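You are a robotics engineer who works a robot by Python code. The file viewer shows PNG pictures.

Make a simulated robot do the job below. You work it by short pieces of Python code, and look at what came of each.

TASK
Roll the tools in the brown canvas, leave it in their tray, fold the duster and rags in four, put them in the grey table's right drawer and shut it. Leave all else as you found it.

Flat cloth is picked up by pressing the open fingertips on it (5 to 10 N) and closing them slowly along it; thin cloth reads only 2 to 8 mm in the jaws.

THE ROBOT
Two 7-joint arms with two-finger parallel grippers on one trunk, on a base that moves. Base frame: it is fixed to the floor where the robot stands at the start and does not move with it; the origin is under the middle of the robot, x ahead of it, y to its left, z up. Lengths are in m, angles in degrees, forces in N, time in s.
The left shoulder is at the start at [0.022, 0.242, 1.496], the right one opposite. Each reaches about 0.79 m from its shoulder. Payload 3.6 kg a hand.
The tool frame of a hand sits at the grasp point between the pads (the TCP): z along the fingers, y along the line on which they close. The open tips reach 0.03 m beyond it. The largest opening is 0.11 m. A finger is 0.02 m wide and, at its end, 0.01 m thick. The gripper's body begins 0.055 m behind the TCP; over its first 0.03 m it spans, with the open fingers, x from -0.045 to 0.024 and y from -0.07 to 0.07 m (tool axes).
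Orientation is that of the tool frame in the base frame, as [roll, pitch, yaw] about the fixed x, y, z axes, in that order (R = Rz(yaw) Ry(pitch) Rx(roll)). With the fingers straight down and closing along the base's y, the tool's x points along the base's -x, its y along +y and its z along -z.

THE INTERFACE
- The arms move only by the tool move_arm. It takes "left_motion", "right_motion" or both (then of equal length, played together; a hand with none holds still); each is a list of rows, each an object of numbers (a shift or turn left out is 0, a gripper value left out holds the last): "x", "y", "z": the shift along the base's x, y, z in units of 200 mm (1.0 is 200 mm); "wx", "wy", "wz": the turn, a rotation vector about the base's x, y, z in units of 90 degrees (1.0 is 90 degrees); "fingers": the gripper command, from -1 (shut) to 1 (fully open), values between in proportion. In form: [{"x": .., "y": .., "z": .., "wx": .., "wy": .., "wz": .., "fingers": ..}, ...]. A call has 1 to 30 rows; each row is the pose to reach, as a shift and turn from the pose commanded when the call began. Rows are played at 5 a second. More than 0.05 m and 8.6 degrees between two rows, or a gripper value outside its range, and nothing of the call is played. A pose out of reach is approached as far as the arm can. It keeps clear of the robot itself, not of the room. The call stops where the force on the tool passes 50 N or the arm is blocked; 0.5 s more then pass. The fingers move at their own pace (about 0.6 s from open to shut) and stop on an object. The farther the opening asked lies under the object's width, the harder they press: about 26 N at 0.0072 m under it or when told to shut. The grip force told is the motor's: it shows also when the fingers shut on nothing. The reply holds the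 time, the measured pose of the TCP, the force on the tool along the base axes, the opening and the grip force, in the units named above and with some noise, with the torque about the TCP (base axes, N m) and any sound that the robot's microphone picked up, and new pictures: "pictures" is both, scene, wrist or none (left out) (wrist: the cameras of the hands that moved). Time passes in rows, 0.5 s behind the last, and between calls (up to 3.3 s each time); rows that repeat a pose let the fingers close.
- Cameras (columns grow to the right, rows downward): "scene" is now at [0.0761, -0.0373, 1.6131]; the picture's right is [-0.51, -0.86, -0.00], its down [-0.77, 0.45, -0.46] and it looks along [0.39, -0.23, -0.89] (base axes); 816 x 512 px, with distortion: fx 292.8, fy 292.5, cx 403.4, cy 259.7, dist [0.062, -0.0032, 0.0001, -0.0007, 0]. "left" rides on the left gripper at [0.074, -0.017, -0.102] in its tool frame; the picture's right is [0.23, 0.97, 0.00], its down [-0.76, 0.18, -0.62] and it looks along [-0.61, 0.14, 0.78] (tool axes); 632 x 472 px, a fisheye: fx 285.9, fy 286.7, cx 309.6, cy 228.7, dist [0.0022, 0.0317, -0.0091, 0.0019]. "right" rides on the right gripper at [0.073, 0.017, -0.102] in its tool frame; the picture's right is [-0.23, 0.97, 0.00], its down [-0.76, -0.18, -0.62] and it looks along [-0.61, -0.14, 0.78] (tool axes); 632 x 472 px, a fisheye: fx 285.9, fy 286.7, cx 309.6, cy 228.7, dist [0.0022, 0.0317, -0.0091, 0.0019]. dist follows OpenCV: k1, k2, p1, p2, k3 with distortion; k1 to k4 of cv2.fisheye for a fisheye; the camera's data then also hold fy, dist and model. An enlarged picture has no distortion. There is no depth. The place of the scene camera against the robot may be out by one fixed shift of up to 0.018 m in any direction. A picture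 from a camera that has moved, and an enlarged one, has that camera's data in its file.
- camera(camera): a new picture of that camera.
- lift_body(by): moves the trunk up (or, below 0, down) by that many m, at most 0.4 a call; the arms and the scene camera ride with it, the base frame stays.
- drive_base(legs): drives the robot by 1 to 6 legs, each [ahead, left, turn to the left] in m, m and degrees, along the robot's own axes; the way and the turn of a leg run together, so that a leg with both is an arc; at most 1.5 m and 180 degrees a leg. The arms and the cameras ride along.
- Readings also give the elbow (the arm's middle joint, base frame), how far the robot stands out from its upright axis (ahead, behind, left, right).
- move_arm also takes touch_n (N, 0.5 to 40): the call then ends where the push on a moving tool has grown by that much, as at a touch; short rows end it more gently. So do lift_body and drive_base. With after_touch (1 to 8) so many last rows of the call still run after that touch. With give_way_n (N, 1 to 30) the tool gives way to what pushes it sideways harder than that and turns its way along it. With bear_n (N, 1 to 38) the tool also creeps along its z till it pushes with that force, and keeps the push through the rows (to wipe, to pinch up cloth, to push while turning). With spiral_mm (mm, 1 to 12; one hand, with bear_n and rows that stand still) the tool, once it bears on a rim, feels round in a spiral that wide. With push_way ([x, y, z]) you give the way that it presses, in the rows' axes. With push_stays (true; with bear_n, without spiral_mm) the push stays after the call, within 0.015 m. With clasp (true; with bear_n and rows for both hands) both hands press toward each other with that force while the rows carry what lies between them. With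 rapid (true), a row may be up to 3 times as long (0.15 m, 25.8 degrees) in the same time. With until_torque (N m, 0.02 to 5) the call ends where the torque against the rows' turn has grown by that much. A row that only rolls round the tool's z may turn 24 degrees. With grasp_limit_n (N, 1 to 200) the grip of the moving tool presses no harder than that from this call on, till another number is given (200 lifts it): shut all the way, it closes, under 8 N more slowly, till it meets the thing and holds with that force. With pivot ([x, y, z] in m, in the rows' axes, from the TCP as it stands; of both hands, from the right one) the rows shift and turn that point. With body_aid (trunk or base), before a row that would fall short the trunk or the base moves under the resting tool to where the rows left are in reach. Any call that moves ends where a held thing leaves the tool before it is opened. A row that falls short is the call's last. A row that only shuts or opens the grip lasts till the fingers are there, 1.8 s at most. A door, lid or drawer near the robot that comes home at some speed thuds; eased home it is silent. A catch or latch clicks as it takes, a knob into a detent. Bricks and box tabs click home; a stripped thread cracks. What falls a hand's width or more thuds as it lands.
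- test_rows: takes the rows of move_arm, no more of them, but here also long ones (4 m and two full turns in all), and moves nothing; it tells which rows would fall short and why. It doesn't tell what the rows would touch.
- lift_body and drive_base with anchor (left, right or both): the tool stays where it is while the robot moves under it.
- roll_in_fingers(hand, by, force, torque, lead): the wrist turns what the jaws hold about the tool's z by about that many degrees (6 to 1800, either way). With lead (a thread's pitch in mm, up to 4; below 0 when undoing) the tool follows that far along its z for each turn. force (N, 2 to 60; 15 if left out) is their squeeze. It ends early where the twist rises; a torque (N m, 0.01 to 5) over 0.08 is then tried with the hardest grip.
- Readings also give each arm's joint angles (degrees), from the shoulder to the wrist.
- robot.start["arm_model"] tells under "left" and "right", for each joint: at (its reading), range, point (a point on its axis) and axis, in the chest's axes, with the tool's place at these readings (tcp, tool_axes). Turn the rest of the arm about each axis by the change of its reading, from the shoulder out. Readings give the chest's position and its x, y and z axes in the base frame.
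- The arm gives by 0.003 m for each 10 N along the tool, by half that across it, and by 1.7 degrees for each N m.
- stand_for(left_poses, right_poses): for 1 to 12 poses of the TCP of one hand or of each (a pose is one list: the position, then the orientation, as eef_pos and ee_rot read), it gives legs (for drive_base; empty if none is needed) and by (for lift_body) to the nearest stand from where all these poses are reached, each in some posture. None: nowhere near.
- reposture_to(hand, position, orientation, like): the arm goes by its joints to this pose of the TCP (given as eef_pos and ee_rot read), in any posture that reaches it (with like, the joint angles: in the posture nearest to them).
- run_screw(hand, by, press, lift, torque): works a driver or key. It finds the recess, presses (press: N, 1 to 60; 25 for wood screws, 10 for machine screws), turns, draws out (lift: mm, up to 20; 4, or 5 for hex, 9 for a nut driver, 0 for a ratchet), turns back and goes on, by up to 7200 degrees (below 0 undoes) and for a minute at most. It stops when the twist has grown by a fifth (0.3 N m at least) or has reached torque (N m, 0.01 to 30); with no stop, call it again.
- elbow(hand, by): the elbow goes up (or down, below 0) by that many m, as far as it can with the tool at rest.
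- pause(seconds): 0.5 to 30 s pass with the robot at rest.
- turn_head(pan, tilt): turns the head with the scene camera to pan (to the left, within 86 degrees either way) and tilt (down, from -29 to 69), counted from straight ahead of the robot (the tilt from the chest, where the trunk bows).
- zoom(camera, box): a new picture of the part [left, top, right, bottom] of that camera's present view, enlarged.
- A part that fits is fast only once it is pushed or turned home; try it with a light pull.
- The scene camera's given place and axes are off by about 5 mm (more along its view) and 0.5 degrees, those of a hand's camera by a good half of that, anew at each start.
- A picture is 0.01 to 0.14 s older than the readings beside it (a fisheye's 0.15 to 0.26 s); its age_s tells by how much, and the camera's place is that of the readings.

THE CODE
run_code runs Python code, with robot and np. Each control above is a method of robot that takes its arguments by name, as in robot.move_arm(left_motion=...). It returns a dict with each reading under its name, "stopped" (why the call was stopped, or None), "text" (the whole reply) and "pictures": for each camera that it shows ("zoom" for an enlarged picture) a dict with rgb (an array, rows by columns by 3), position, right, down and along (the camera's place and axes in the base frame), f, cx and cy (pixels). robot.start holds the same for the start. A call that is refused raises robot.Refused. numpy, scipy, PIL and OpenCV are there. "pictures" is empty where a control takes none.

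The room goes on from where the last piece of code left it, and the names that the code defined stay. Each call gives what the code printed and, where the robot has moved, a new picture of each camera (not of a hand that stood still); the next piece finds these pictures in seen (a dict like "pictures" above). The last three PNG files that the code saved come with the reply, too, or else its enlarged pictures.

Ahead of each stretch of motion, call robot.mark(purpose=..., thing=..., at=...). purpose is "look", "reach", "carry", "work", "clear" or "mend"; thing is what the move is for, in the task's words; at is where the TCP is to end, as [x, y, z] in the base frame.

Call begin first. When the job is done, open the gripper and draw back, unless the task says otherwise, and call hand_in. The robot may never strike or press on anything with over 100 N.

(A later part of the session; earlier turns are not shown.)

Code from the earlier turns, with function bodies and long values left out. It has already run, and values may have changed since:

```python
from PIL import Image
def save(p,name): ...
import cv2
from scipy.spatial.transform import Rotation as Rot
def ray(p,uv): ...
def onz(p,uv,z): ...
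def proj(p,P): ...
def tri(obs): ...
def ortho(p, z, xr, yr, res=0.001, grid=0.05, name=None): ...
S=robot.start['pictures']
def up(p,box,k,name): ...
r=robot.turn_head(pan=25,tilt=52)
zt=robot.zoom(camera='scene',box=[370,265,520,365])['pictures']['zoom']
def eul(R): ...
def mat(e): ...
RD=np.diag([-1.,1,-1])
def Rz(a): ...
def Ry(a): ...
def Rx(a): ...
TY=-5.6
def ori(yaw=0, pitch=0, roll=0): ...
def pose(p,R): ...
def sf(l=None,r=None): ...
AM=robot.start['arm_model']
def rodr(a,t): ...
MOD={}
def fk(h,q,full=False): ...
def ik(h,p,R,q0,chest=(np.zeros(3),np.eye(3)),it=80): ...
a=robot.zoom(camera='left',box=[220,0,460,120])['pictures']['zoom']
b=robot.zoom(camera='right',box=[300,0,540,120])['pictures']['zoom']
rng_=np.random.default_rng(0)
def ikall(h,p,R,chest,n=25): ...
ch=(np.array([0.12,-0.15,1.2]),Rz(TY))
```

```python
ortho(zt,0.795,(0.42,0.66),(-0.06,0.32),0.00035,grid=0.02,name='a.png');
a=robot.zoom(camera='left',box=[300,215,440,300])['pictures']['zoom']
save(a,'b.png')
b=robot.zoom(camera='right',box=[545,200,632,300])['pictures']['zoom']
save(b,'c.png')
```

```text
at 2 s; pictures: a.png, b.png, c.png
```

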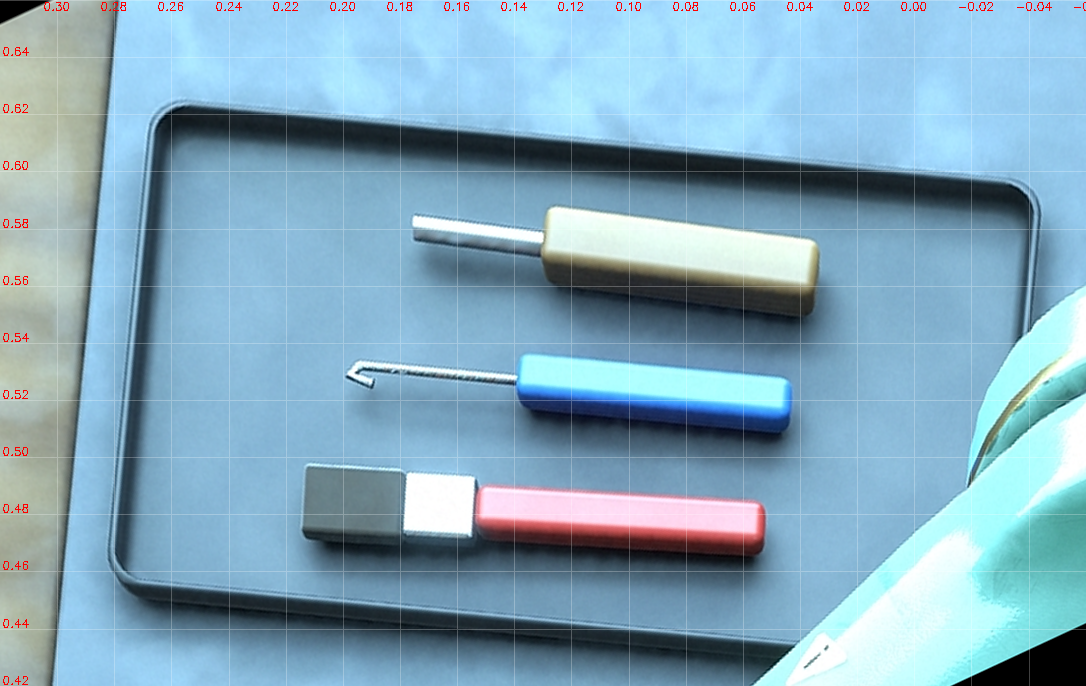

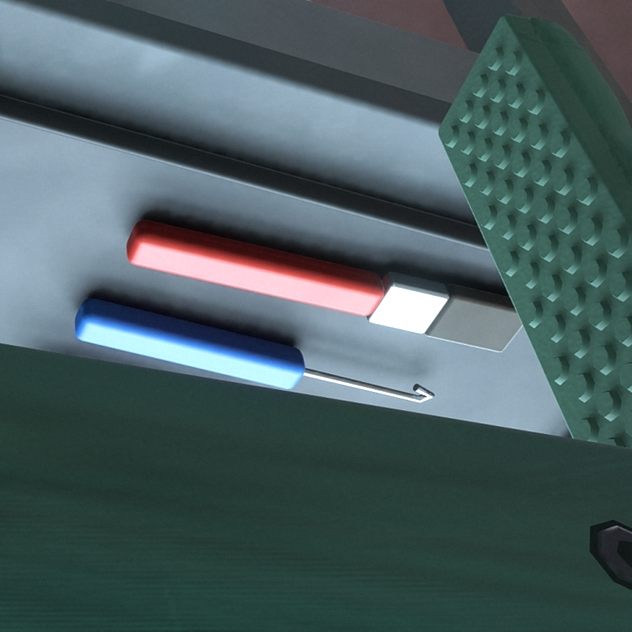

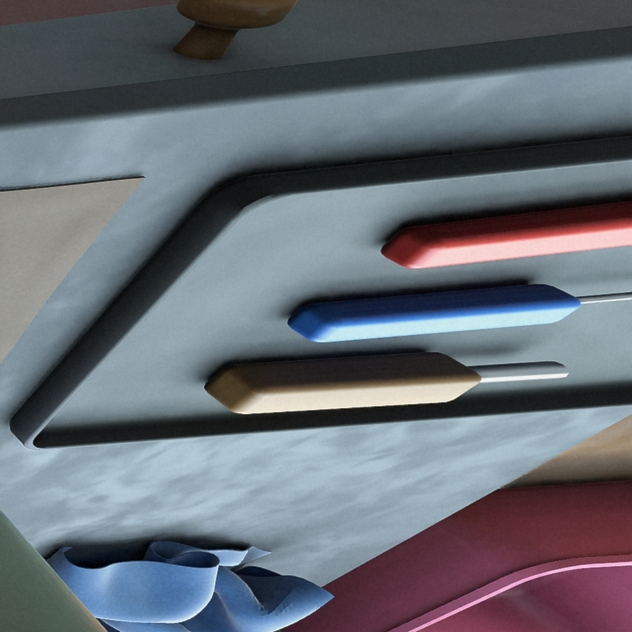

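```python
RT=Rz(TY)
def B(p): return np.array(p,float)@RT.T      # table coords -> base
def Tt(p): return np.array(p,float)@RT       # base -> table coords
ST={}
def upd(r):
    for k,v in r.items():
        if k not in('pictures',): ST[k]=v
    return r
upd(r)
def cur(h): return Tt(ST[h+'_eef_pos']),mat(ST[h+'_ee_rot'])
def chest(): return np.array(ST['chest position']),np.array(ST['chest axes']).T
def brief(r=None):
    s='t=%.1f stopped=%s'%(ST['time'],ST['stopped'])
    for h in('left','right'):
        p,R=cur(h); Rr=RT.T@R
        s+='\n %s UVz=%s zaxis=%s yaxis=%s w=%.4f g=%.1f F=%s q=%s elb=%s'%(h[0],np.round(p,4),np.round(Rr[:,2],2),np.round(Rr[:,1],2),ST[h+'_gripper_width'],ST[h+'_gripper_force'],np.round(Tt(ST[h+'_ft_force']),1),np.round(ST[h+'_joint angles']).astype(int),np.round(Tt(ST[h+'_elbow']),2))
    if r is not None:
        ex=[l for l in r['text'].split('\n') if not l.startswith(('left_','right_','time','trunk','robot x','stands','chest','head pan'))]
        if ex: s+='\n '+' | '.join(ex)
    print(s)
def fw(w): return float(np.clip(2*w/0.11-1,-1,1))
from scipy.interpolate import PchipInterpolator
def sample(tracks,step=0.04,ang=7.5,nmin=1,ease=True):
    # tracks: {hand:[(p,R,w or None),...]} same count; smooth path through the way points
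    hs=list(tracks); K=len(tracks[hs[0]]); D={}; seg=np.zeros(K)
    for h in hs:
        p0,R0=cur(h); P=[p0]; W=[np.zeros(3)]; G=[GW[h]]; Rp=R0
        for i,(p,R,w) in enumerate(tracks[h]):
            p=P[-1] if p is None else np.array(p,float); R=Rp if R is None else R
            a=np.degrees(Rot.from_matrix(R@Rp.T).magnitude()); Rp=R
            seg[i]=max(seg[i],np.linalg.norm(p-P[-1])/step,a/ang,0.3)
            P.append(p); W.append(Rot.from_matrix(R@R0.T).as_rotvec()); G.append(G[-1] if w is None else w)
        D[h]=np.c_[np.array(P),np.array(W),G]
    s=np.r_[0,np.cumsum(seg)]; n=max(nmin,int(np.ceil(s[-1]+(1 if ease and s[-1]>1.5 else 0))))
    while True:
        t=np.arange(n+1)/n
        if ease and n>2:
            v=np.ones(n); v[0]=v[-1]=0.5; t=np.r_[0,np.cumsum(v)]/v.sum()
        out={};ok=True
        for h in hs:
            X=PchipInterpolator(s,D[h])(t*s[-1]); out[h]=X
            dr=np.degrees((Rot.from_rotvec(X[1:,3:6])*Rot.from_rotvec(X[:-1,3:6]).inv()).magnitude())
            if np.linalg.norm(np.diff(X[:,:3],axis=0),axis=1).max()>0.049 or dr.max()>8.5: ok=False
        if ok: return out
        n+=1
def torows(X):
    rows=[]
    for x in X[1:]:
        d=B(x[:3]-X[0,:3])/0.2; w=x[3:6]/(np.pi/2)
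        rows.append(dict(x=float(d[0]),y=float(d[1]),z=float(d[2]),wx=float(w[0]),wy=float(w[1]),wz=float(w[2]),fingers=fw(x[6])))
    return rows
GW={'left':0.11,'right':0.11}
def go(L=None,R=None,step=0.04,ang=7.5,nmin=1,hold=0,test=False,quiet=False,ease=True,**kw):
    tr={}
    if L is not None: tr['left']=L
    if R is not None: tr['right']=R
    X=sample(tr,step,ang,nmin,ease); args={}
    for h in tr:
        rows=torows(X[h]); rows+= [rows[-1]]*hold; args[h+'_motion']=rows
    if test:
        t=robot.test_rows(**args); print(len(rows),'rows:',t['text']); return t
    r=upd(robot.move_arm(**args,**kw))
    for h in tr: GW[h]=float(X[h][-1,6])
    if not quiet: brief(r)
    return r
def mark(purpose,thing,p): robot.mark(purpose=purpose,thing=thing,at=[float(x) for x in B(p)])
def orthoT(p,z,ur,vr,res=0.001,grid=0.05,name=None,pts=None):
    q=dict(p)
    for k in('position','right','down','along'): q[k]=Tt(p[k])
    im=ortho(q,z,ur,vr,res,grid)
    if pts is not None:
        for u,v in np.array(pts)[:,:2]: cv2.drawMarker(im,(int(round((vr[1]-v)/res)),int(round((ur[1]-u)/res))),(255,0,255),0,10,1)
    if name: Image.fromarray(im).save(name)
    return im
for zc in (1.2,1.15,1.1):
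  ch=(B([0.185,-0.133,zc]),RT); print('chest z',zc)
  for nm,p_,R_ in [('tool',[0.47,0.13,0.81],ori(-90)),('near',[0.44,-0.045,0.81],ori(-90)),('near rel',[0.55,-0.045,0.83],ori(-90,35)),('far',[0.735,-0.045,0.81],ori(-90)),('far t',[0.735,-0.045,0.81],ori(-90,0,-15)),('mid',[0.58,-0.045,0.99],ori(-90,-20)),('end',[0.43,-0.045,0.81],ori(-90,-40))]:
    o=ikall('left',B(p_),R_,ch,12); print(' ',nm,len(o),[list(np.round(q).astype(int)) for q in o[:2]])
```

```text
chest z 1.2
  tool 8 [[np.int64(-2), np.int64(-20), np.int64(17), np.int64(124), np.int64(45), np.int64(-154), np.int64(-52)], [np.int64(27), np.int64(59), np.int64(-59), np.int64(124), np.int64(83), np.int64(-103), np.int64(1)]]
  near 9 [[np.int64(16), np.int64(20), np.int64(-53), np.int64(121), np.int64(147), np.int64(147), np.int64(93)], [np.int64(7), np.int64(13), np.int64(-43), np.int64(121), np.int64(126), np.int64(159), np.int64(71)]]
  near rel 7 [[np.int64(50), np.int64(13), np.int64(-64), np.int64(70), np.int64(-162), np.int64(145), np.int64(85)], [np.int64(50), np.int64(13), np.int64(-64), np.int64(70), np.int64(-162), np.int64(145), np.int64(85)]]
  far 10 [[np.int64(61), np.int64(1), np.int64(-64), np.int64(37), np.int64(83), np.int64(-97), np.int64(-28)], [np.int64(61), np.int64(1), np.int64(-64), np.int64(37), np.int64(83), np.int64(-97), np.int64(-28)]]
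  far t 8 [[np.int64(67), np.int64(10), np.int64(-86), np.int64(44), np.int64(-114), np.int64(77), np.int64(98)], [np.int64(47), np.int64(-12), np.int64(2), np.int64(44), np.int64(150), np.int64(109), np.int64(62)]]
  mid 3 [[np.int64(51), np.int64(20), np.int64(-54), np.int64(121), np.int64(149), np.int64(162), np.int64(87)], [np.int64(121), np.int64(18), np.int64(-130), np.int64(121), np.int64(97), np.int64(-63), np.int64(29)]]
  end 9 [[np.int64(-15), np.int64(19), np.int64(-52), np.int64(130), np.int64(-3), np.int64(-98), np.int64(-8)], [np.int64(36), np.int64(30), np.int64(-103), np.int64(130), np.int64(35), np.int64(-127), np.int64(54)]]
chest z 1.15
  tool 9 [[np.int64(84), np.int64(63), np.int64(-117), np.int64(130), np.int64(-137), np.int64(80), np.int64(140)], [np.int64(88), np.int64(62), np.int64(-122), np.int64(130), np.int64(-136), np.int64(78), np.int64(142)]]
  near 6 [[np.int64(31), np.int64(26), np.int64(-64), np.int64(127), np.int64(104), np.int64(-149), np.int64(50)], [np.int64(104), np.int64(11), np.int64(-137), np.int64(127), np.int64(-123), np.int64(55), np.int64(-167)]]
  near rel 2 [[np.int64(57), np.int64(17), np.int64(-70), np.int64(77), np.int64(145), np.int64(-144), np.int64(27)], [np.int64(57), np.int64(16), np.int64(-68), np.int64(77), np.int64(145), np.int64(-147), np.int64(29)]]
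  far 8 [[np.int64(55), np.int64(-3), np.int64(-34), np.int64(48), np.int64(67), np.int64(-120), np.int64(-22)], [np.int64(50), np.int64(-17), np.int64(1), np.int64(48), np.int64(31), np.int64(-123), np.int64(-36)]]
  far t 10 [[np.int64(49), np.int64(-19), np.int64(16), np.int64(53), np.int64(128), np.int64(122), np.int64(49)], [np.int64(72), np.int64(15), np.int64(-85), np.int64(53), np.int64(-116), np.int64(83), np.int64(102)]]
  mid 7 [[np.int64(79), np.int64(29), np.int64(-74), np.int64(121), np.int64(-160), np.int64(129), np.int64(129)], [np.int64(78), np.int64(29), np.int64(-73), np.int64(121), np.int64(-162), np.int64(131), np.int64(128)]]
  end 7 [[np.int64(-3), np.int64(22), np.int64(-62), np.int64(138), np.int64(110), np.int64(121), np.int64(106)], [np.int64(-40), np.int64(-14), np.int64(-32), np.int64(138), np.int64(120), np.int64(77), np.int64(79)]]
chest z 1.1
  tool 8 [[np.int64(51), np.int64(66), np.int64(-70), np.int64(135), np.int64(-147), np.int64(109), np.int64(121)], [np.int64(24), np.int64(56), np.int64(-37), np.int64(135), np.int64(111), np.int64(-134), np.int64(18)]]
  near 6 [[np.int64(45), np.int64(27), np.int64(-69), np.int64(132), np.int64(118), np.int64(-149), np.int64(61)], [np.int64(47), np.int64(28), np.int64(-71), np.int64(132), np.int64(116), np.int64(-145), np.int64(59)]]
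  near rel 4 [[np.int64(80), np.int64(21), np.int64(-96), np.int64(81), np.int64(-107), np.int64(119), np.int64(111)], [np.int64(60), np.int64(17), np.int64(-66), np.int64(81), np.int64(159), np.int64(-157), np.int64(43)]]
  far 8 [[np.int64(52), np.int64(-19), np.int64(3), np.int64(54), np.int64(114), np.int64(136), np.int64(48)], [np.int64(52), np.int64(-19), np.int64(3), np.int64(54), np.int64(114), np.int64(136), np.int64(48)]]
  far t 10 [[np.int64(50), np.int64(-14), np.int64(3), np.int64(59), np.int64(133), np.int64(136), np.int64(49)], [np.int64(101), np.int64(7), np.int64(-141), np.int64(59), np.int64(162), np.int64(-58), np.int64(-50)]]
  mid 8 [[np.int64(88), np.int64(29), np.int64(-74), np.int64(120), np.int64(-152), np.int64(130), np.int64(129)], [np.int64(82), np.int64(27), np.int64(-68), np.int64(120), np.int64(-162), np.int64(140), np.int64(121)]]
  end 0 []
at 2 s; pictures: none, as the robot has not moved
```

```python
print(onz(S['scene'],[(620,235),(612,160),(480,205)],0.0))
mark('reach','tools',[0.47,-0.16,1.027])
r=upd(robot.drive_base(legs=[[0.180,-0.144,-5.6]]))
print(r['text'])
brief()
```

```text
[[ 0.2506 -1.7145  0.    ]
 [ 0.7235 -2.1592  0.    ]
 [ 0.885  -1.1159  0.    ]]
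time: 4.9
left_eef_pos: [0.4534, -0.2106, 1.0271]
left_ee_rot: [-179.8, 0.2, 174.1]
left_ft_force: [0.3, 0.2, 0.3]
left_torque: [-0.02, 0.06, 0.01]
left_gripper_width: 0.1099
left_gripper_force: 0.0
left_joint angles: [16.9, -0.6, -57.1, 89.3, 55.7, -122.0, 100.0]
left_elbow: [0.3198, 0.0461, 1.2021]
right_eef_pos: [0.4074, -0.5524, 0.9054]
right_ee_rot: [-179.7, -0.4, 174.4]
right_ft_force: [0.1, 0.3, 0.1]
right_torque: [-0.04, 0.02, 0.0]
right_gripper_width: 0.1099
right_gripper_force: 0.1
right_joint angles: [-2.9, 39.3, -27.5, 82.0, 57.7, -75.4, 38.4]
right_elbow: [0.164, -0.584, 1.2451]
trunk travel left (down, up): [-0.609, 0.154]
robot x, y, heading: [0.1748, -0.1557, -5.7]
stands out: [0.34, 0.31, 0.31, 0.5]
chest position: [0.1745, -0.1539, 1.496]
chest axes: [[0.995, -0.0997, -0.0055], [0.0997, 0.995, -0.0003], [0.0055, -0.0003, 1.0]]
head pan, tilt: [24.9, 52.1]
t=4.9 stopped=None
 l UVz=[ 0.4718 -0.1654  1.0271] zaxis=[ 0. -0. -1.] yaxis=[ 0.01  1.   -0.  ] w=0.1099 g=0.0 F=[0.3 0.2 0.3] q=[  17   -1  -57   89   56 -122  100] elb=[0.31 0.08 1.2 ]
 r UVz=[ 0.4594 -0.51    0.9054] zaxis=[-0.01 -0.01 -1.  ] yaxis=[-0.    1.   -0.01] w=0.1099 g=0.1 F=[0.1 0.3 0.1] q=[ -3  39 -28  82  58 -75  38] elb=[ 0.22 -0.57  1.25]
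at 5 s; pictures: scene, right, left
```

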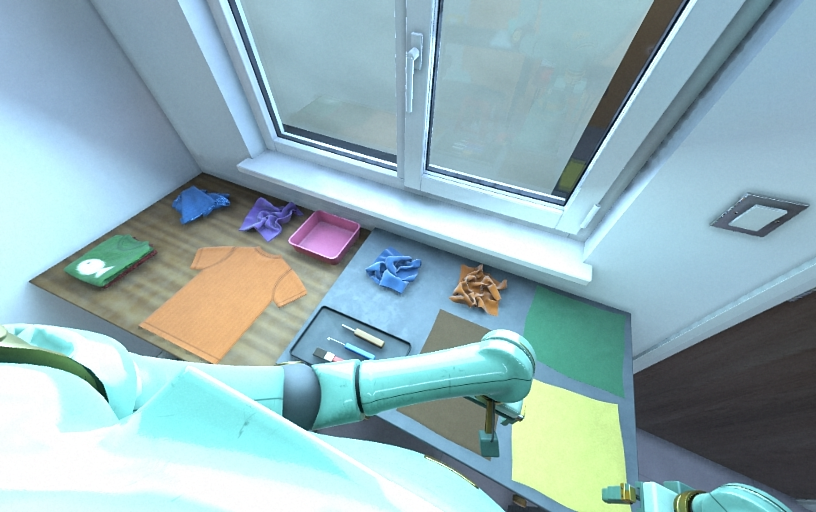

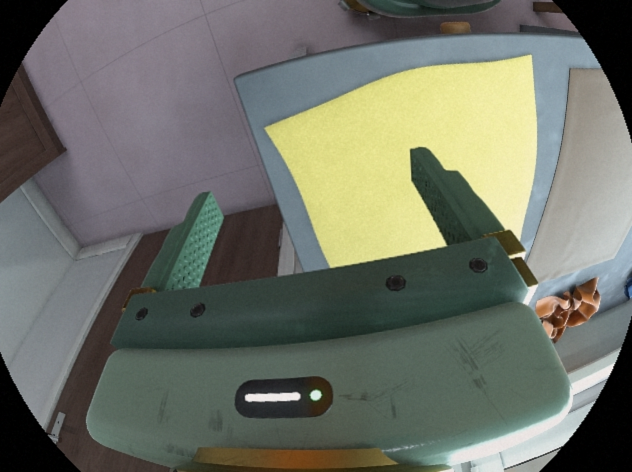

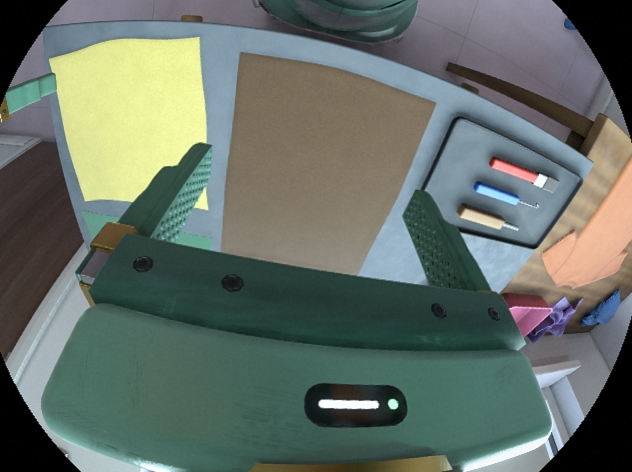

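```python
S1=dict(seen)
def triT(obs):
    X,e=tri(obs); return np.round(Tt(X),4),e
print('yNL',triT([(S1['right'],(531.5,55)),(S1['left'],(199,37)),(S['right'],(359,232.5)),(S['left'],(87,141))]))
print('cNR',triT([(S1['right'],(569,68)),(S1['left'],(240,53)),(S['right'],(405.5,234.5)),(S['left'],(113.5,154.5))]))
print('cNL',triT([(S1['left'],(436,103)),(S['left'],(266,194)),(S['right'],(572.5,214))]))
print('yNR',triT([(S1['left'],(50,58)),(S1['right'],(265,128))]))
print('tabFR',triT([(S1['left'],(45,27)),(S1['right'],(236,78))]))
orthoT(S1['left'],0.78,(0.38,0.8),(-0.62,0.38),0.001,name='a.png')
orthoT(S1['right'],0.78,(0.38,0.8),(-0.62,0.38),0.001,name='b.png')
orthoT(S1['scene'],0.78,(0.38,1.05),(-0.62,0.38),0.001,name='c.png');
```

```text
yNL (array([ 0.419 , -0.3085,  0.7881]), [0.0021, 0.0014, 0.0012, 0.0024])
cNR (array([ 0.4315, -0.258 ,  0.7858]), [0.0033, 0.0029, 0.0024, 0.0036])
cNL (array([ 0.433 , -0.0142,  0.7846]), [0.0026, 0.0037, 0.0041])
yNR (array([ 0.4482, -0.5443,  0.7882]), [0.0001, 0.0001])
tabFR (array([ 0.4031, -0.5552,  0.7843]), [0.0003, 0.0003])
at 5 s; pictures: a.png, b.png, c.png
```

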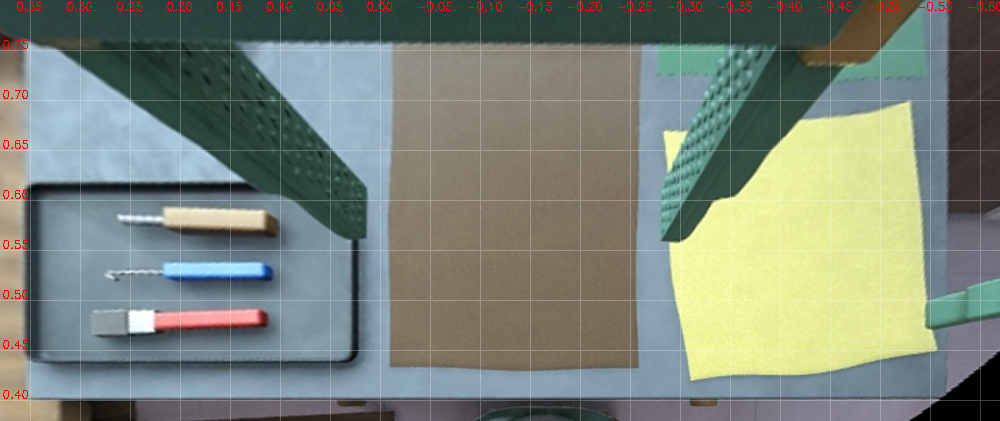

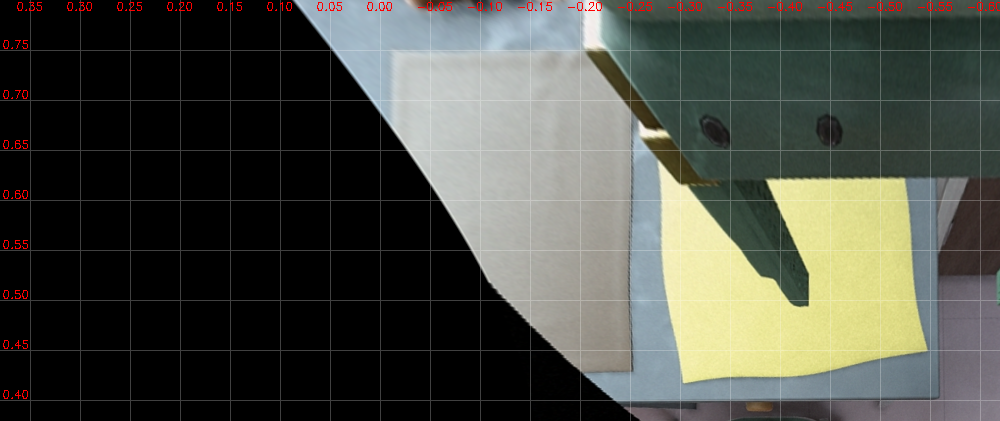

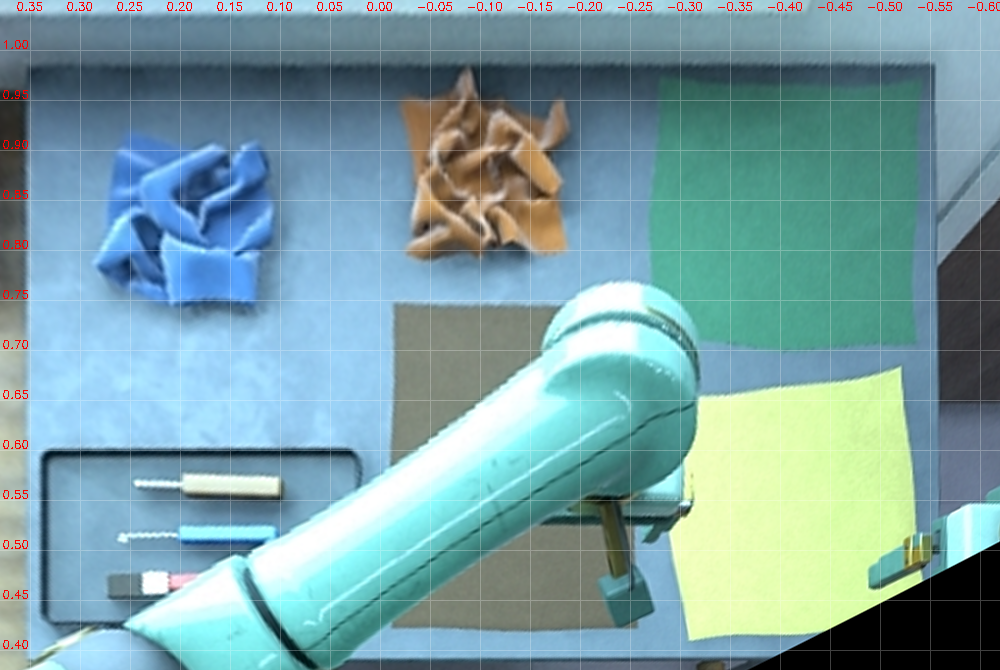

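```python
ZT=0.785
Lw=[([0.48,0.155,0.92],ori(-90),0.042)]; Rw=[([0.50,-0.34,0.92],ori(90),0.04)]
t=go(L=Lw,R=Rw,test=True)
```

```text
14 rows: every row is in reach
at 5 s; pictures: scene
```

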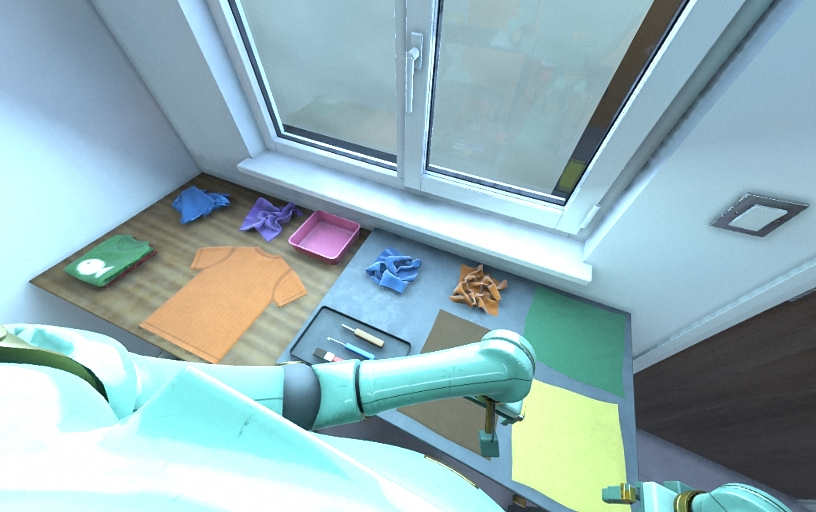

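```python
mark('reach','tools',[0.53,0.178,0.90])
r=go(L=[([0.53,0.178,0.90],ori(-90),0.11)],R=[([0.50,-0.35,0.91],ori(90),0.04)])
r=upd(robot.lift_body(by=-0.30,anchor='both')); brief(r)
r=upd(robot.turn_head(pan=0,tilt=58))
print(ST['chest position'],ST['stands out'])
```

```text
t=8.1 stopped=None
 l UVz=[0.5308 0.1783 0.8997] zaxis=[ 0.  0. -1.] yaxis=[1. 0. 0.] w=0.1099 g=0.1 F=[ 0.1 -0.1 -0.3] q=[ 25  40 -65  71  67 -66 -39] elb=[0.33 0.28 1.27]
 r UVz=[ 0.501  -0.35    0.9103] zaxis=[-0.   -0.01 -1.  ] yaxis=[-1.  0.  0.] w=0.0400 g=0.1 F=[-0.1  0.1 -0.1] q=[ 15  30 -54  82  55 -82 -24] elb=[ 0.3  -0.51  1.23]
 left joints allow a turn about the tool's z of: [140.0, -250.0] | right joints allow a turn about the tool's z of: [200.0, -160.0]
t=13.1 stopped=None
 l UVz=[0.5309 0.1781 0.9001] zaxis=[-0.  0. -1.] yaxis=[ 1.  0. -0.] w=0.1099 g=0.2 F=[ 0.1 -0.1  0.3] q=[  46   73  -56  131  103 -106   -2] elb=[0.34 0.4  1.11]
 r UVz=[ 0.5008 -0.3504  0.9102] zaxis=[-0. -0. -1.] yaxis=[-1.  0.  0.] w=0.0400 g=0.0 F=[ 0.   0.  -0.2] q=[  44   52  -53  140  113 -135   34] elb=[ 0.39 -0.61  1.03]
[0.2229, -0.1592, 1.1965] [0.41, 0.31, 0.6, 0.55]
at 14 s; pictures: scene, right, left
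```

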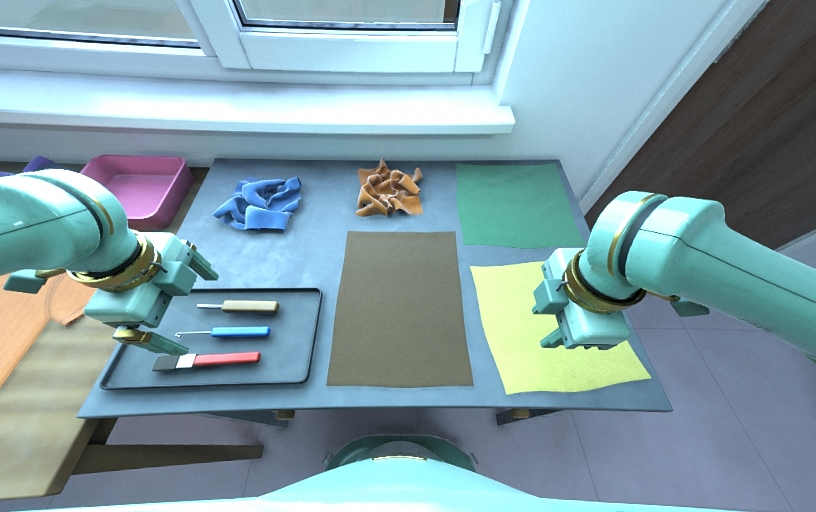

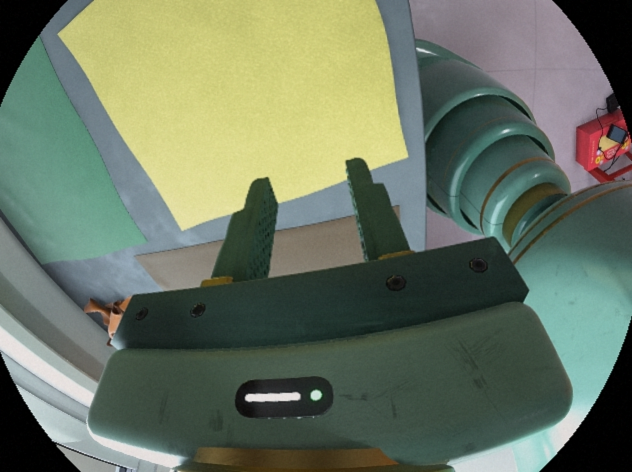

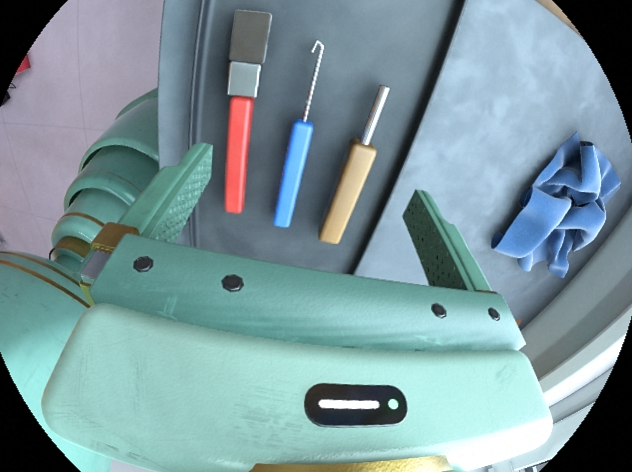

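```python
S2=dict(seen)
print(ST['chest axes'])
orthoT(S2['left'],0.796,(0.42,0.64),(0.05,0.32),0.0003,grid=0.02,name='a.png')
orthoT(S2['scene'],ZT,(0.38,1.02),(-0.62,0.38),0.001,name='b.png')
print('brush tip',triT([(S2['left'],(254,12)),(S1['left'],(557,187))]))
print('hook',triT([(S2['left'],(317,41)),(S1['left'],(538,205))]))
print('chisel',triT([(S2['left'],(385,86)),(S1['left'],(518,228))]))
```

```text
[[0.9853, -0.0987, -0.1392], [0.0997, 0.995, 0.0], [0.1385, -0.0138, 0.9903]]
brush tip (array([0.4728, 0.2603, 0.8021]), [0.0014, 0.0014])
hook (array([0.5173, 0.2486, 0.7976]), [0.0009, 0.0009])
chisel (array([0.5693, 0.2313, 0.8033]), [0.0012, 0.0012])
at 14 s; pictures: a.png, b.png
```

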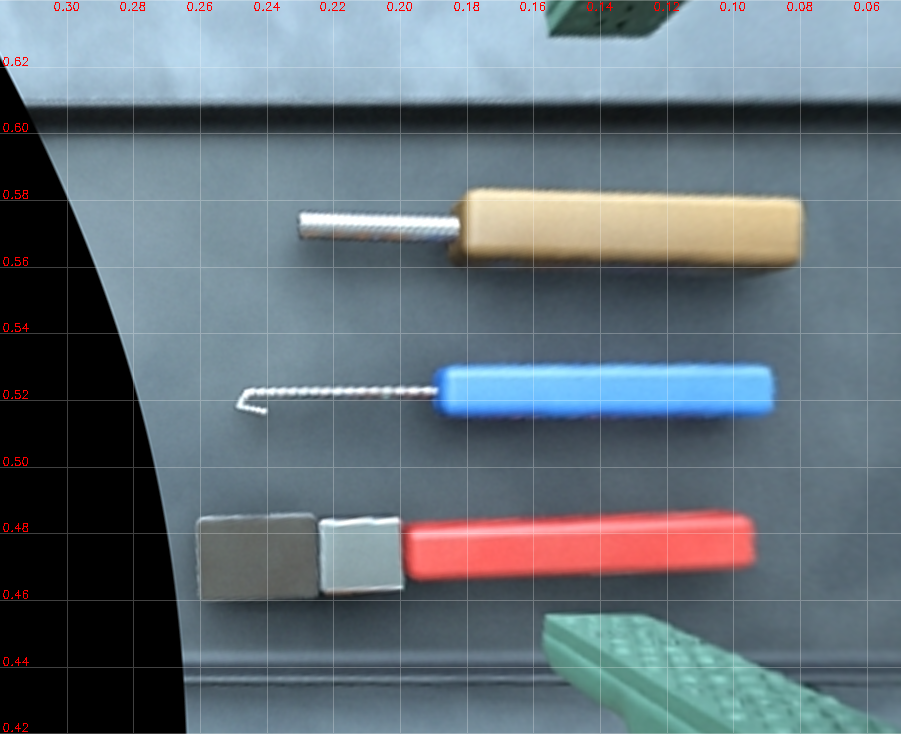

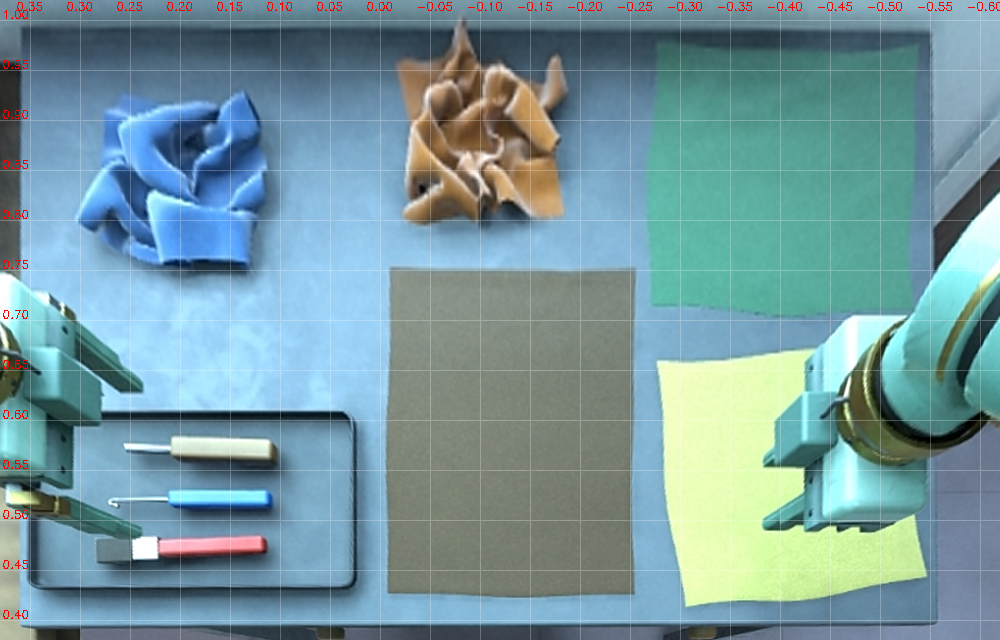

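```python
mark('reach','tools',[0.5185,0.160,0.823])
r=go(L=[([0.5347,0.160,0.855],ori(-90,8),None)],quiet=True)
r=go(L=[([0.5347,0.160,0.8334],ori(-90,8),None),([0.5225,0.160,0.8334],ori(-90,8),None),([0.5185,0.160,0.823],ori(-90,0),None)],step=0.006,ang=4,touch_n=6)
```

```text
t=17.8 stopped=None
 l UVz=[0.5184 0.1606 0.8249] zaxis=[ 0.01 -0.   -1.  ] yaxis=[1.   0.   0.01] w=0.1095 g=0.0 F=[ 2.  -0.5  5.1] q=[ 37  67 -59 127  86 -97  -4] elb=[0.34 0.38 1.08]
 r UVz=[ 0.5002 -0.3505  0.9097] zaxis=[-0. -0. -1.] yaxis=[-1.    0.01  0.  ] w=0.0400 g=0.0 F=[-0.3  0.2  0. ] q=[  43   52  -53  140  113 -135   34] elb=[ 0.39 -0.61  1.03]
 left joints allow a turn about the tool's z of: [160.0, -170.0]
at 18 s; pictures: scene, left
```

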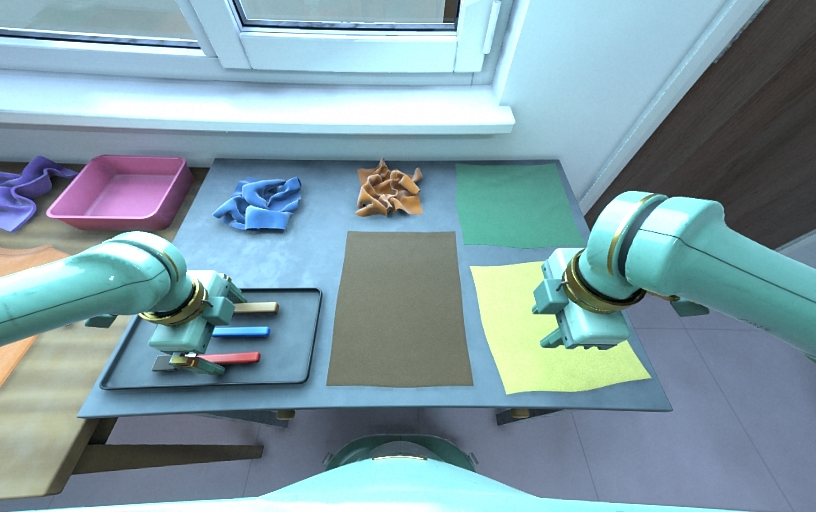

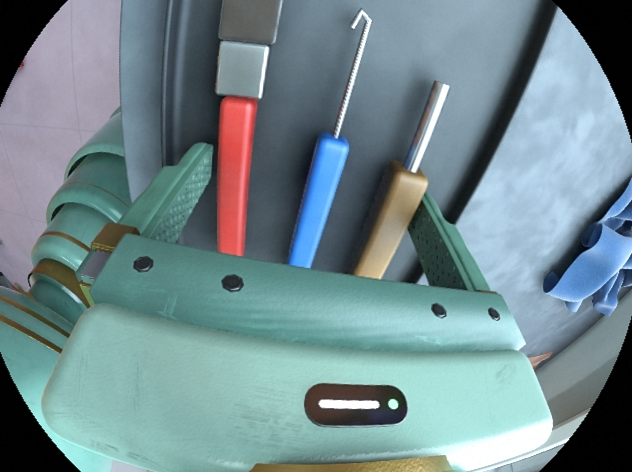

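```python
print(ST['left_torque'])
mark('reach','tools',[0.5185,0.160,0.8285])
r=go(L=[([0.5185,0.160,0.8285],ori(-90),0.107),(None,None,0.09),(None,None,0.075),(None,None,0.06),(None,None,0.048),(None,None,0.0)],nmin=9,hold=2,grasp_limit_n=18)
```

```text
[0.0, 0.29, 0.03]
t=31.0 stopped=None
 l UVz=[0.5186 0.1602 0.827 ] zaxis=[-0.01 -0.   -1.  ] yaxis=[ 1.   -0.   -0.01] w=0.0518 g=16.4 F=[ 0.  -0.1  1.3] q=[ 37  67 -59 127  88 -98  -4] elb=[0.34 0.38 1.08]
 r UVz=[ 0.5004 -0.3504  0.9096] zaxis=[-0. -0. -1.] yaxis=[-1.    0.01  0.  ] w=0.0400 g=0.1 F=[-0.3  0.1 -0.2] q=[  43   52  -53  140  113 -135   34] elb=[ 0.39 -0.61  1.03]
 left joints allow a turn about the tool's z of: [160.0, -170.0]
at 31 s; pictures: scene, left
```

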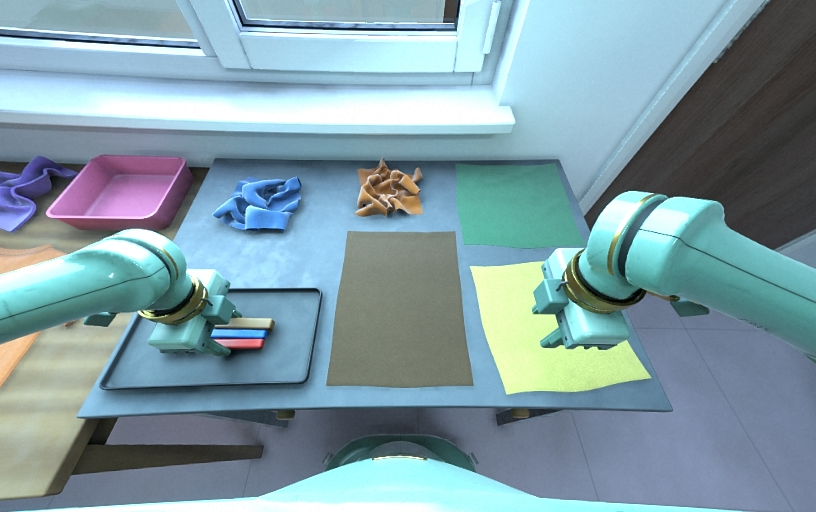

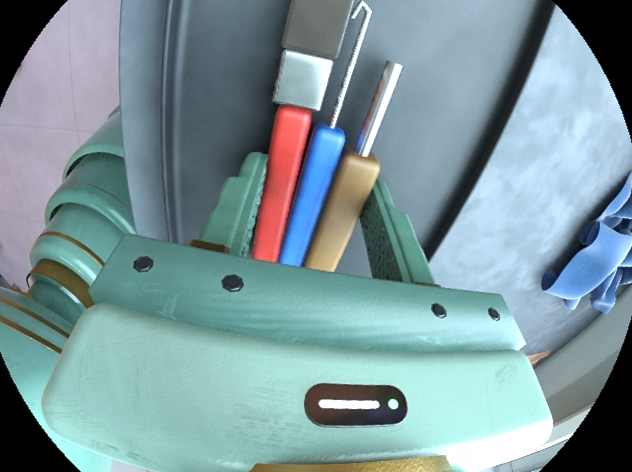

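```python
mark('carry','tools',[0.540,-0.1495,0.826])
r=go(L=[([0.519,0.155,0.858],None,None),([0.524,0.09,0.872],None,None),([0.537,-0.10,0.866],None,None),([0.540,-0.1495,0.842],None,None)],step=0.03)
if not r['stopped'] and ST['left_gripper_width']>0.048:
    r=go(L=[([0.540,-0.1495,0.818],None,None)],step=0.003,touch_n=2)
```

```text
t=34.3 stopped=None
 l UVz=[ 0.5396 -0.15    0.8419] zaxis=[-0.  0. -1.] yaxis=[ 1. -0. -0.] w=0.0518 g=16.4 F=[-0.   0.1 -0.7] q=[  58   11  -80  105   96 -125   41] elb=[0.5  0.13 1.  ]
 r UVz=[ 0.5006 -0.3504  0.9096] zaxis=[-0. -0. -1.] yaxis=[-1.    0.01  0.  ] w=0.0400 g=0.0 F=[-0.1  0.1  0. ] q=[  44   52  -53  140  113 -135   34] elb=[ 0.39 -0.61  1.03]
 left joints allow a turn about the tool's z of: [210.0, -130.0]
t=36.5 stopped=stopped in row 8 (left hand): the force on the tool changed by as much as was asked; the commanded pose now lies on the row's line, as far along as the tool got
 l UVz=[ 0.5404 -0.1499  0.8238] zaxis=[-0.  0. -1.] yaxis=[ 1. -0. -0.] w=0.0518 g=16.5 F=[-0.8  0.2  1.3] q=[  55   11  -79  102   92 -124   37] elb=[0.49 0.13 0.99]
 r UVz=[ 0.5004 -0.3504  0.9095] zaxis=[-0. -0. -1.] yaxis=[-1.    0.01  0.  ] w=0.0400 g=0.1 F=[-0.1  0.2  0.1] q=[  44   52  -53  140  113 -135   34] elb=[ 0.39 -0.61  1.03]
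 left joints allow a turn about the tool's z of: [210.0, -130.0] | stopped in row 8 (left hand): the force on the tool changed by as much as was asked; the commanded pose now lies on the row's line, as far along as the tool got
at 37 s; pictures: scene, left
```

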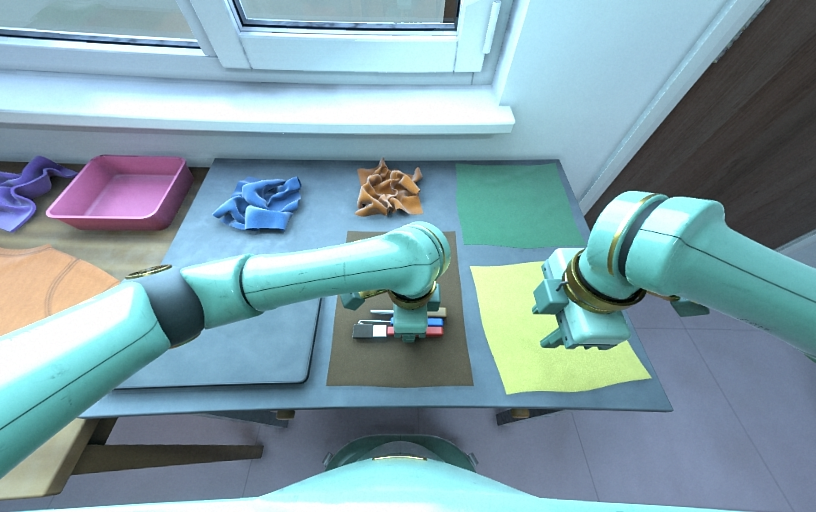

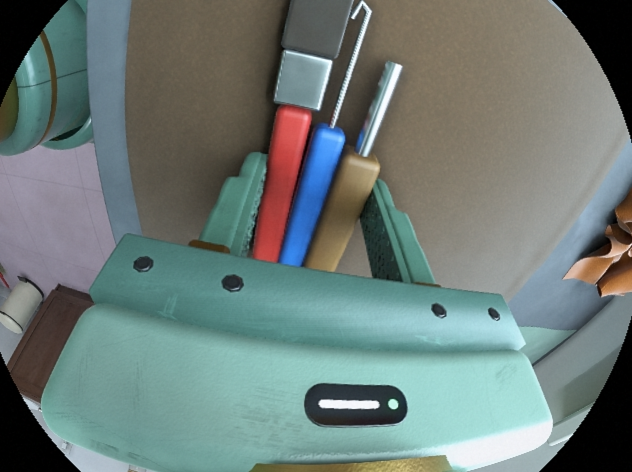

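```python
mark('clear','tools',[0.535,-0.145,0.865])
GW['left']=0.052
r=go(L=[(None,None,0.064)],grasp_limit_n=200,quiet=True)
mark('reach','brown canvas',[0.45,-0.05,0.845])
pl=cur('left')[0]
Lw=[([pl[0],pl[1],0.858],None,0.064),([0.49,-0.09,0.868],None,0.045),([0.45,-0.05,0.845],ori(-90),0.032)]
Rw=[([0.495,-0.345,0.90],None,0.04),([0.47,-0.28,0.875],None,0.036),([0.45,-0.22,0.845],ori(90),0.032)]
t=go(L=Lw,R=Rw,step=0.025,test=True)
if 'every row' in t['text']: r=go(L=Lw,R=Rw,step=0.025)
```

```text
9 rows: every row is in reach
t=39.6 stopped=None
 l UVz=[ 0.4502 -0.049   0.8449] zaxis=[-0.01 -0.01 -1.  ] yaxis=[ 1.    0.   -0.01] w=0.0337 g=0.0 F=[ 0.  -0.1  0.2] q=[  53   31  -85  133   94 -126   51] elb=[0.46 0.24 1.  ]
 r UVz=[ 0.4499 -0.2194  0.8448] zaxis=[-0. -0. -1.] yaxis=[-1. -0.  0.] w=0.0311 g=0.1 F=[ 0.1 -0.2  0.1] q=[  42   27  -74  132   98 -142   54] elb=[ 0.42 -0.5   0.96]
 left joints allow a turn about the tool's z of: [230.0, -120.0] | right joints allow a turn about the tool's z of: [120.0, -230.0]
at 40 s; pictures: scene, right, left
```

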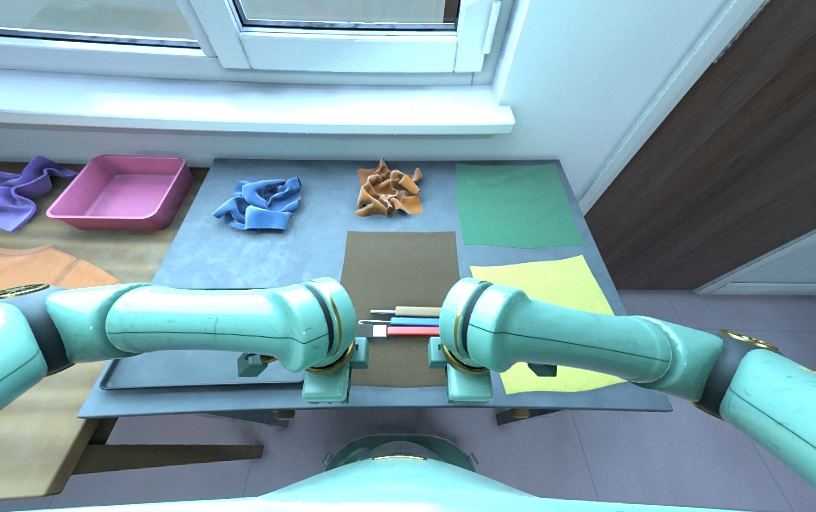

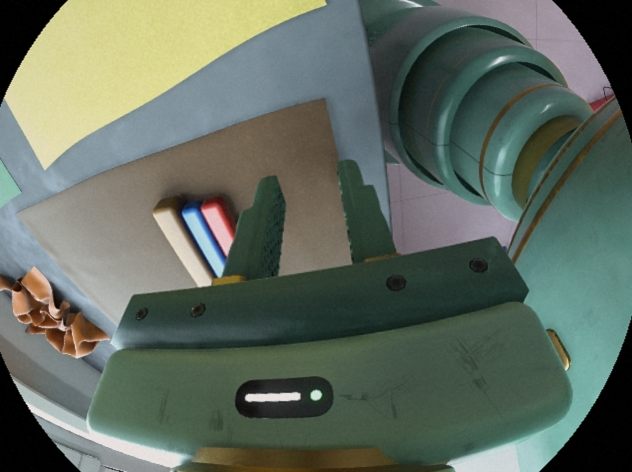

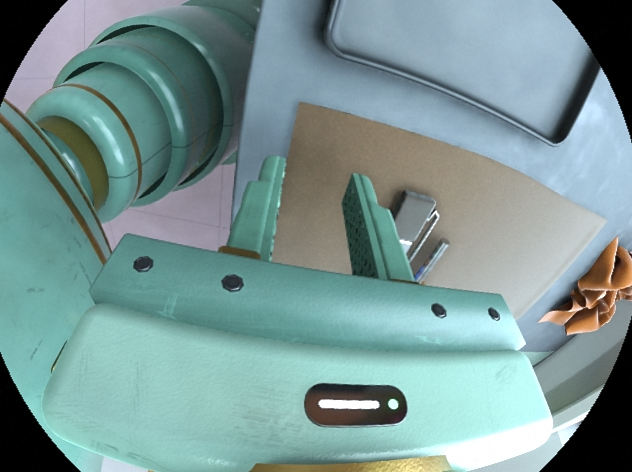

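```python
S3=dict(seen)
def tipcorners(h,st=None):
    st=st or ST
    p=np.array(st[h+'_eef_pos']);R=mat(st[h+'_ee_rot']);w=st[h+'_gripper_width']/2
    return np.array([p+R@[x,s*y,0.03] for s in(1,-1) for x,y in((0.01,w),(0.01,w+0.01),(-0.01,w+0.01),(-0.01,w))])
def overlay(p,P,box,k,col=(255,0,255)):
    im=np.array(Image.fromarray(p['rgb']).crop(box).resize(((box[2]-box[0])*k,(box[3]-box[1])*k),Image.BICUBIC))
    for u,v in proj(p,P): cv2.circle(im,(int((u+0.5-box[0])*k),int((v+0.5-box[1])*k)),3,col,-1)
    return im
Image.fromarray(np.hstack([overlay(S3['left'],tipcorners('left'),(230,90,410,250),3),overlay(S3['right'],tipcorners('right'),(220,90,400,250),3)])).save('a.png')
Image.fromarray(np.hstack([orthoT(S3['left'],0.792,(0.39,0.62),(-0.14,0.04),0.0004,grid=0.02),orthoT(S3['right'],0.792,(0.39,0.62),(-0.31,-0.13),0.0004,grid=0.02)])).save('b.png')
print(tipcorners('left')[:,2])
print('cNL',triT([(S3['left'],(300,102)),(S1['left'],(436,103))]))
print('cNR',triT([(S3['right'],(326,98)),(S1['right'],(569,68)),(S['right'],(405.5,234.5))]))
```

```text
[0.8147 0.8147 0.8148 0.8148 0.815  0.815  0.8151 0.8151]
cNL (array([ 0.4344, -0.0132,  0.7881]), [0.0011, 0.0011])
cNR (array([ 0.4305, -0.2566,  0.7835]), [0.0023, 0.002, 0.002])
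at 40 s; pictures: a.png, b.png
```

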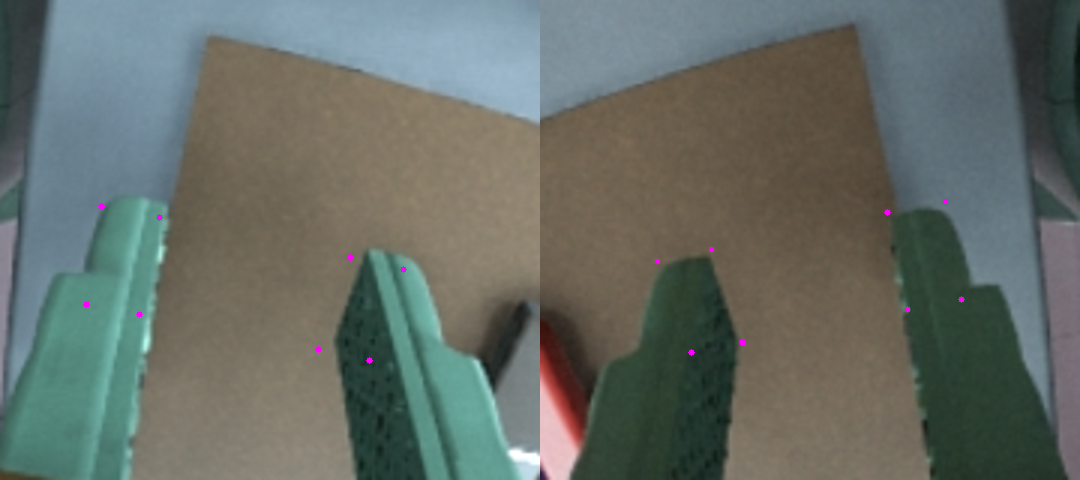

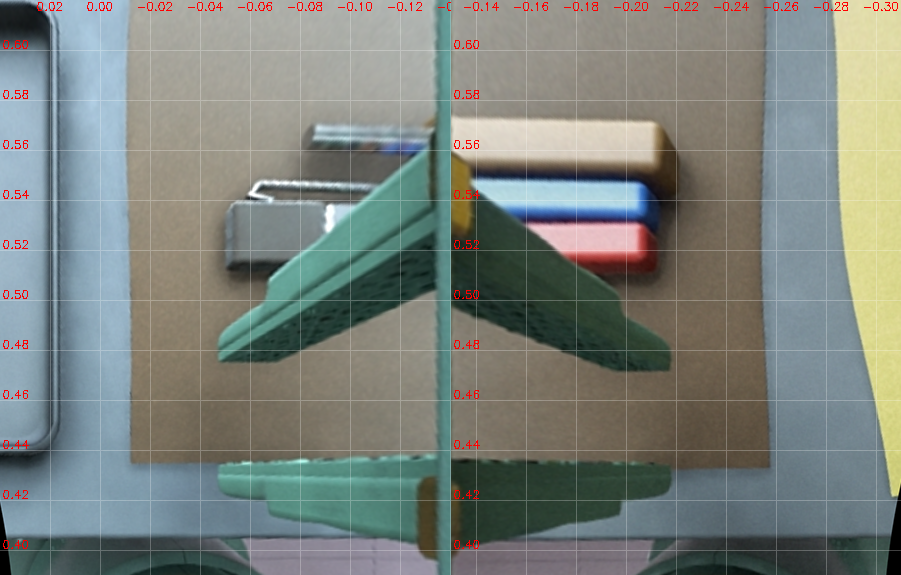

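```python
def fix(p,h):
    q=dict(p)
    if h=='left': q['position']=p['position']-0.0023*p['right']+0.0018*p['down']
    if h=='right': q['position']=p['position']-0.001*p['down']
    return q
def still(hs,ws,**kw):
    r=upd(robot.move_arm(**{h+'_motion':[dict(fingers=fw(w)) for w in ws] for h in hs},**kw))
    for h in hs: GW[h]=ws[-1]
    return r
mark('reach','brown canvas',[0.456,-0.05,0.822])
r=go(L=[([0.456,-0.05,0.828],ori(-90),0.032)],R=[([0.4565,-0.22,0.827],ori(90),0.032)],step=0.01,quiet=True)
r=still(['left','right'],[0.032]*5,bear_n=7); brief(r)
```

```text
t=42.1 stopped=None
 l UVz=[ 0.4554 -0.0509  0.8219] zaxis=[ 0.  0. -1.] yaxis=[ 1. -0.  0.] w=0.0311 g=0.0 F=[-0.6  0.8  7.6] q=[  50   30  -84  129   88 -124   46] elb=[0.45 0.24 0.99]
 r UVz=[ 0.4569 -0.2205  0.8197] zaxis=[-0.01  0.   -1.  ] yaxis=[-1.   -0.    0.01] w=0.0311 g=0.3 F=[-0.7 -0.7  8.2] q=[  36   27  -71  128   90 -138   44] elb=[ 0.4  -0.5   0.94]
 left joints allow a turn about the tool's z of: [220.0, -120.0] | right joints allow a turn about the tool's z of: [120.0, -210.0]
at 42 s; pictures: scene, right, left
```

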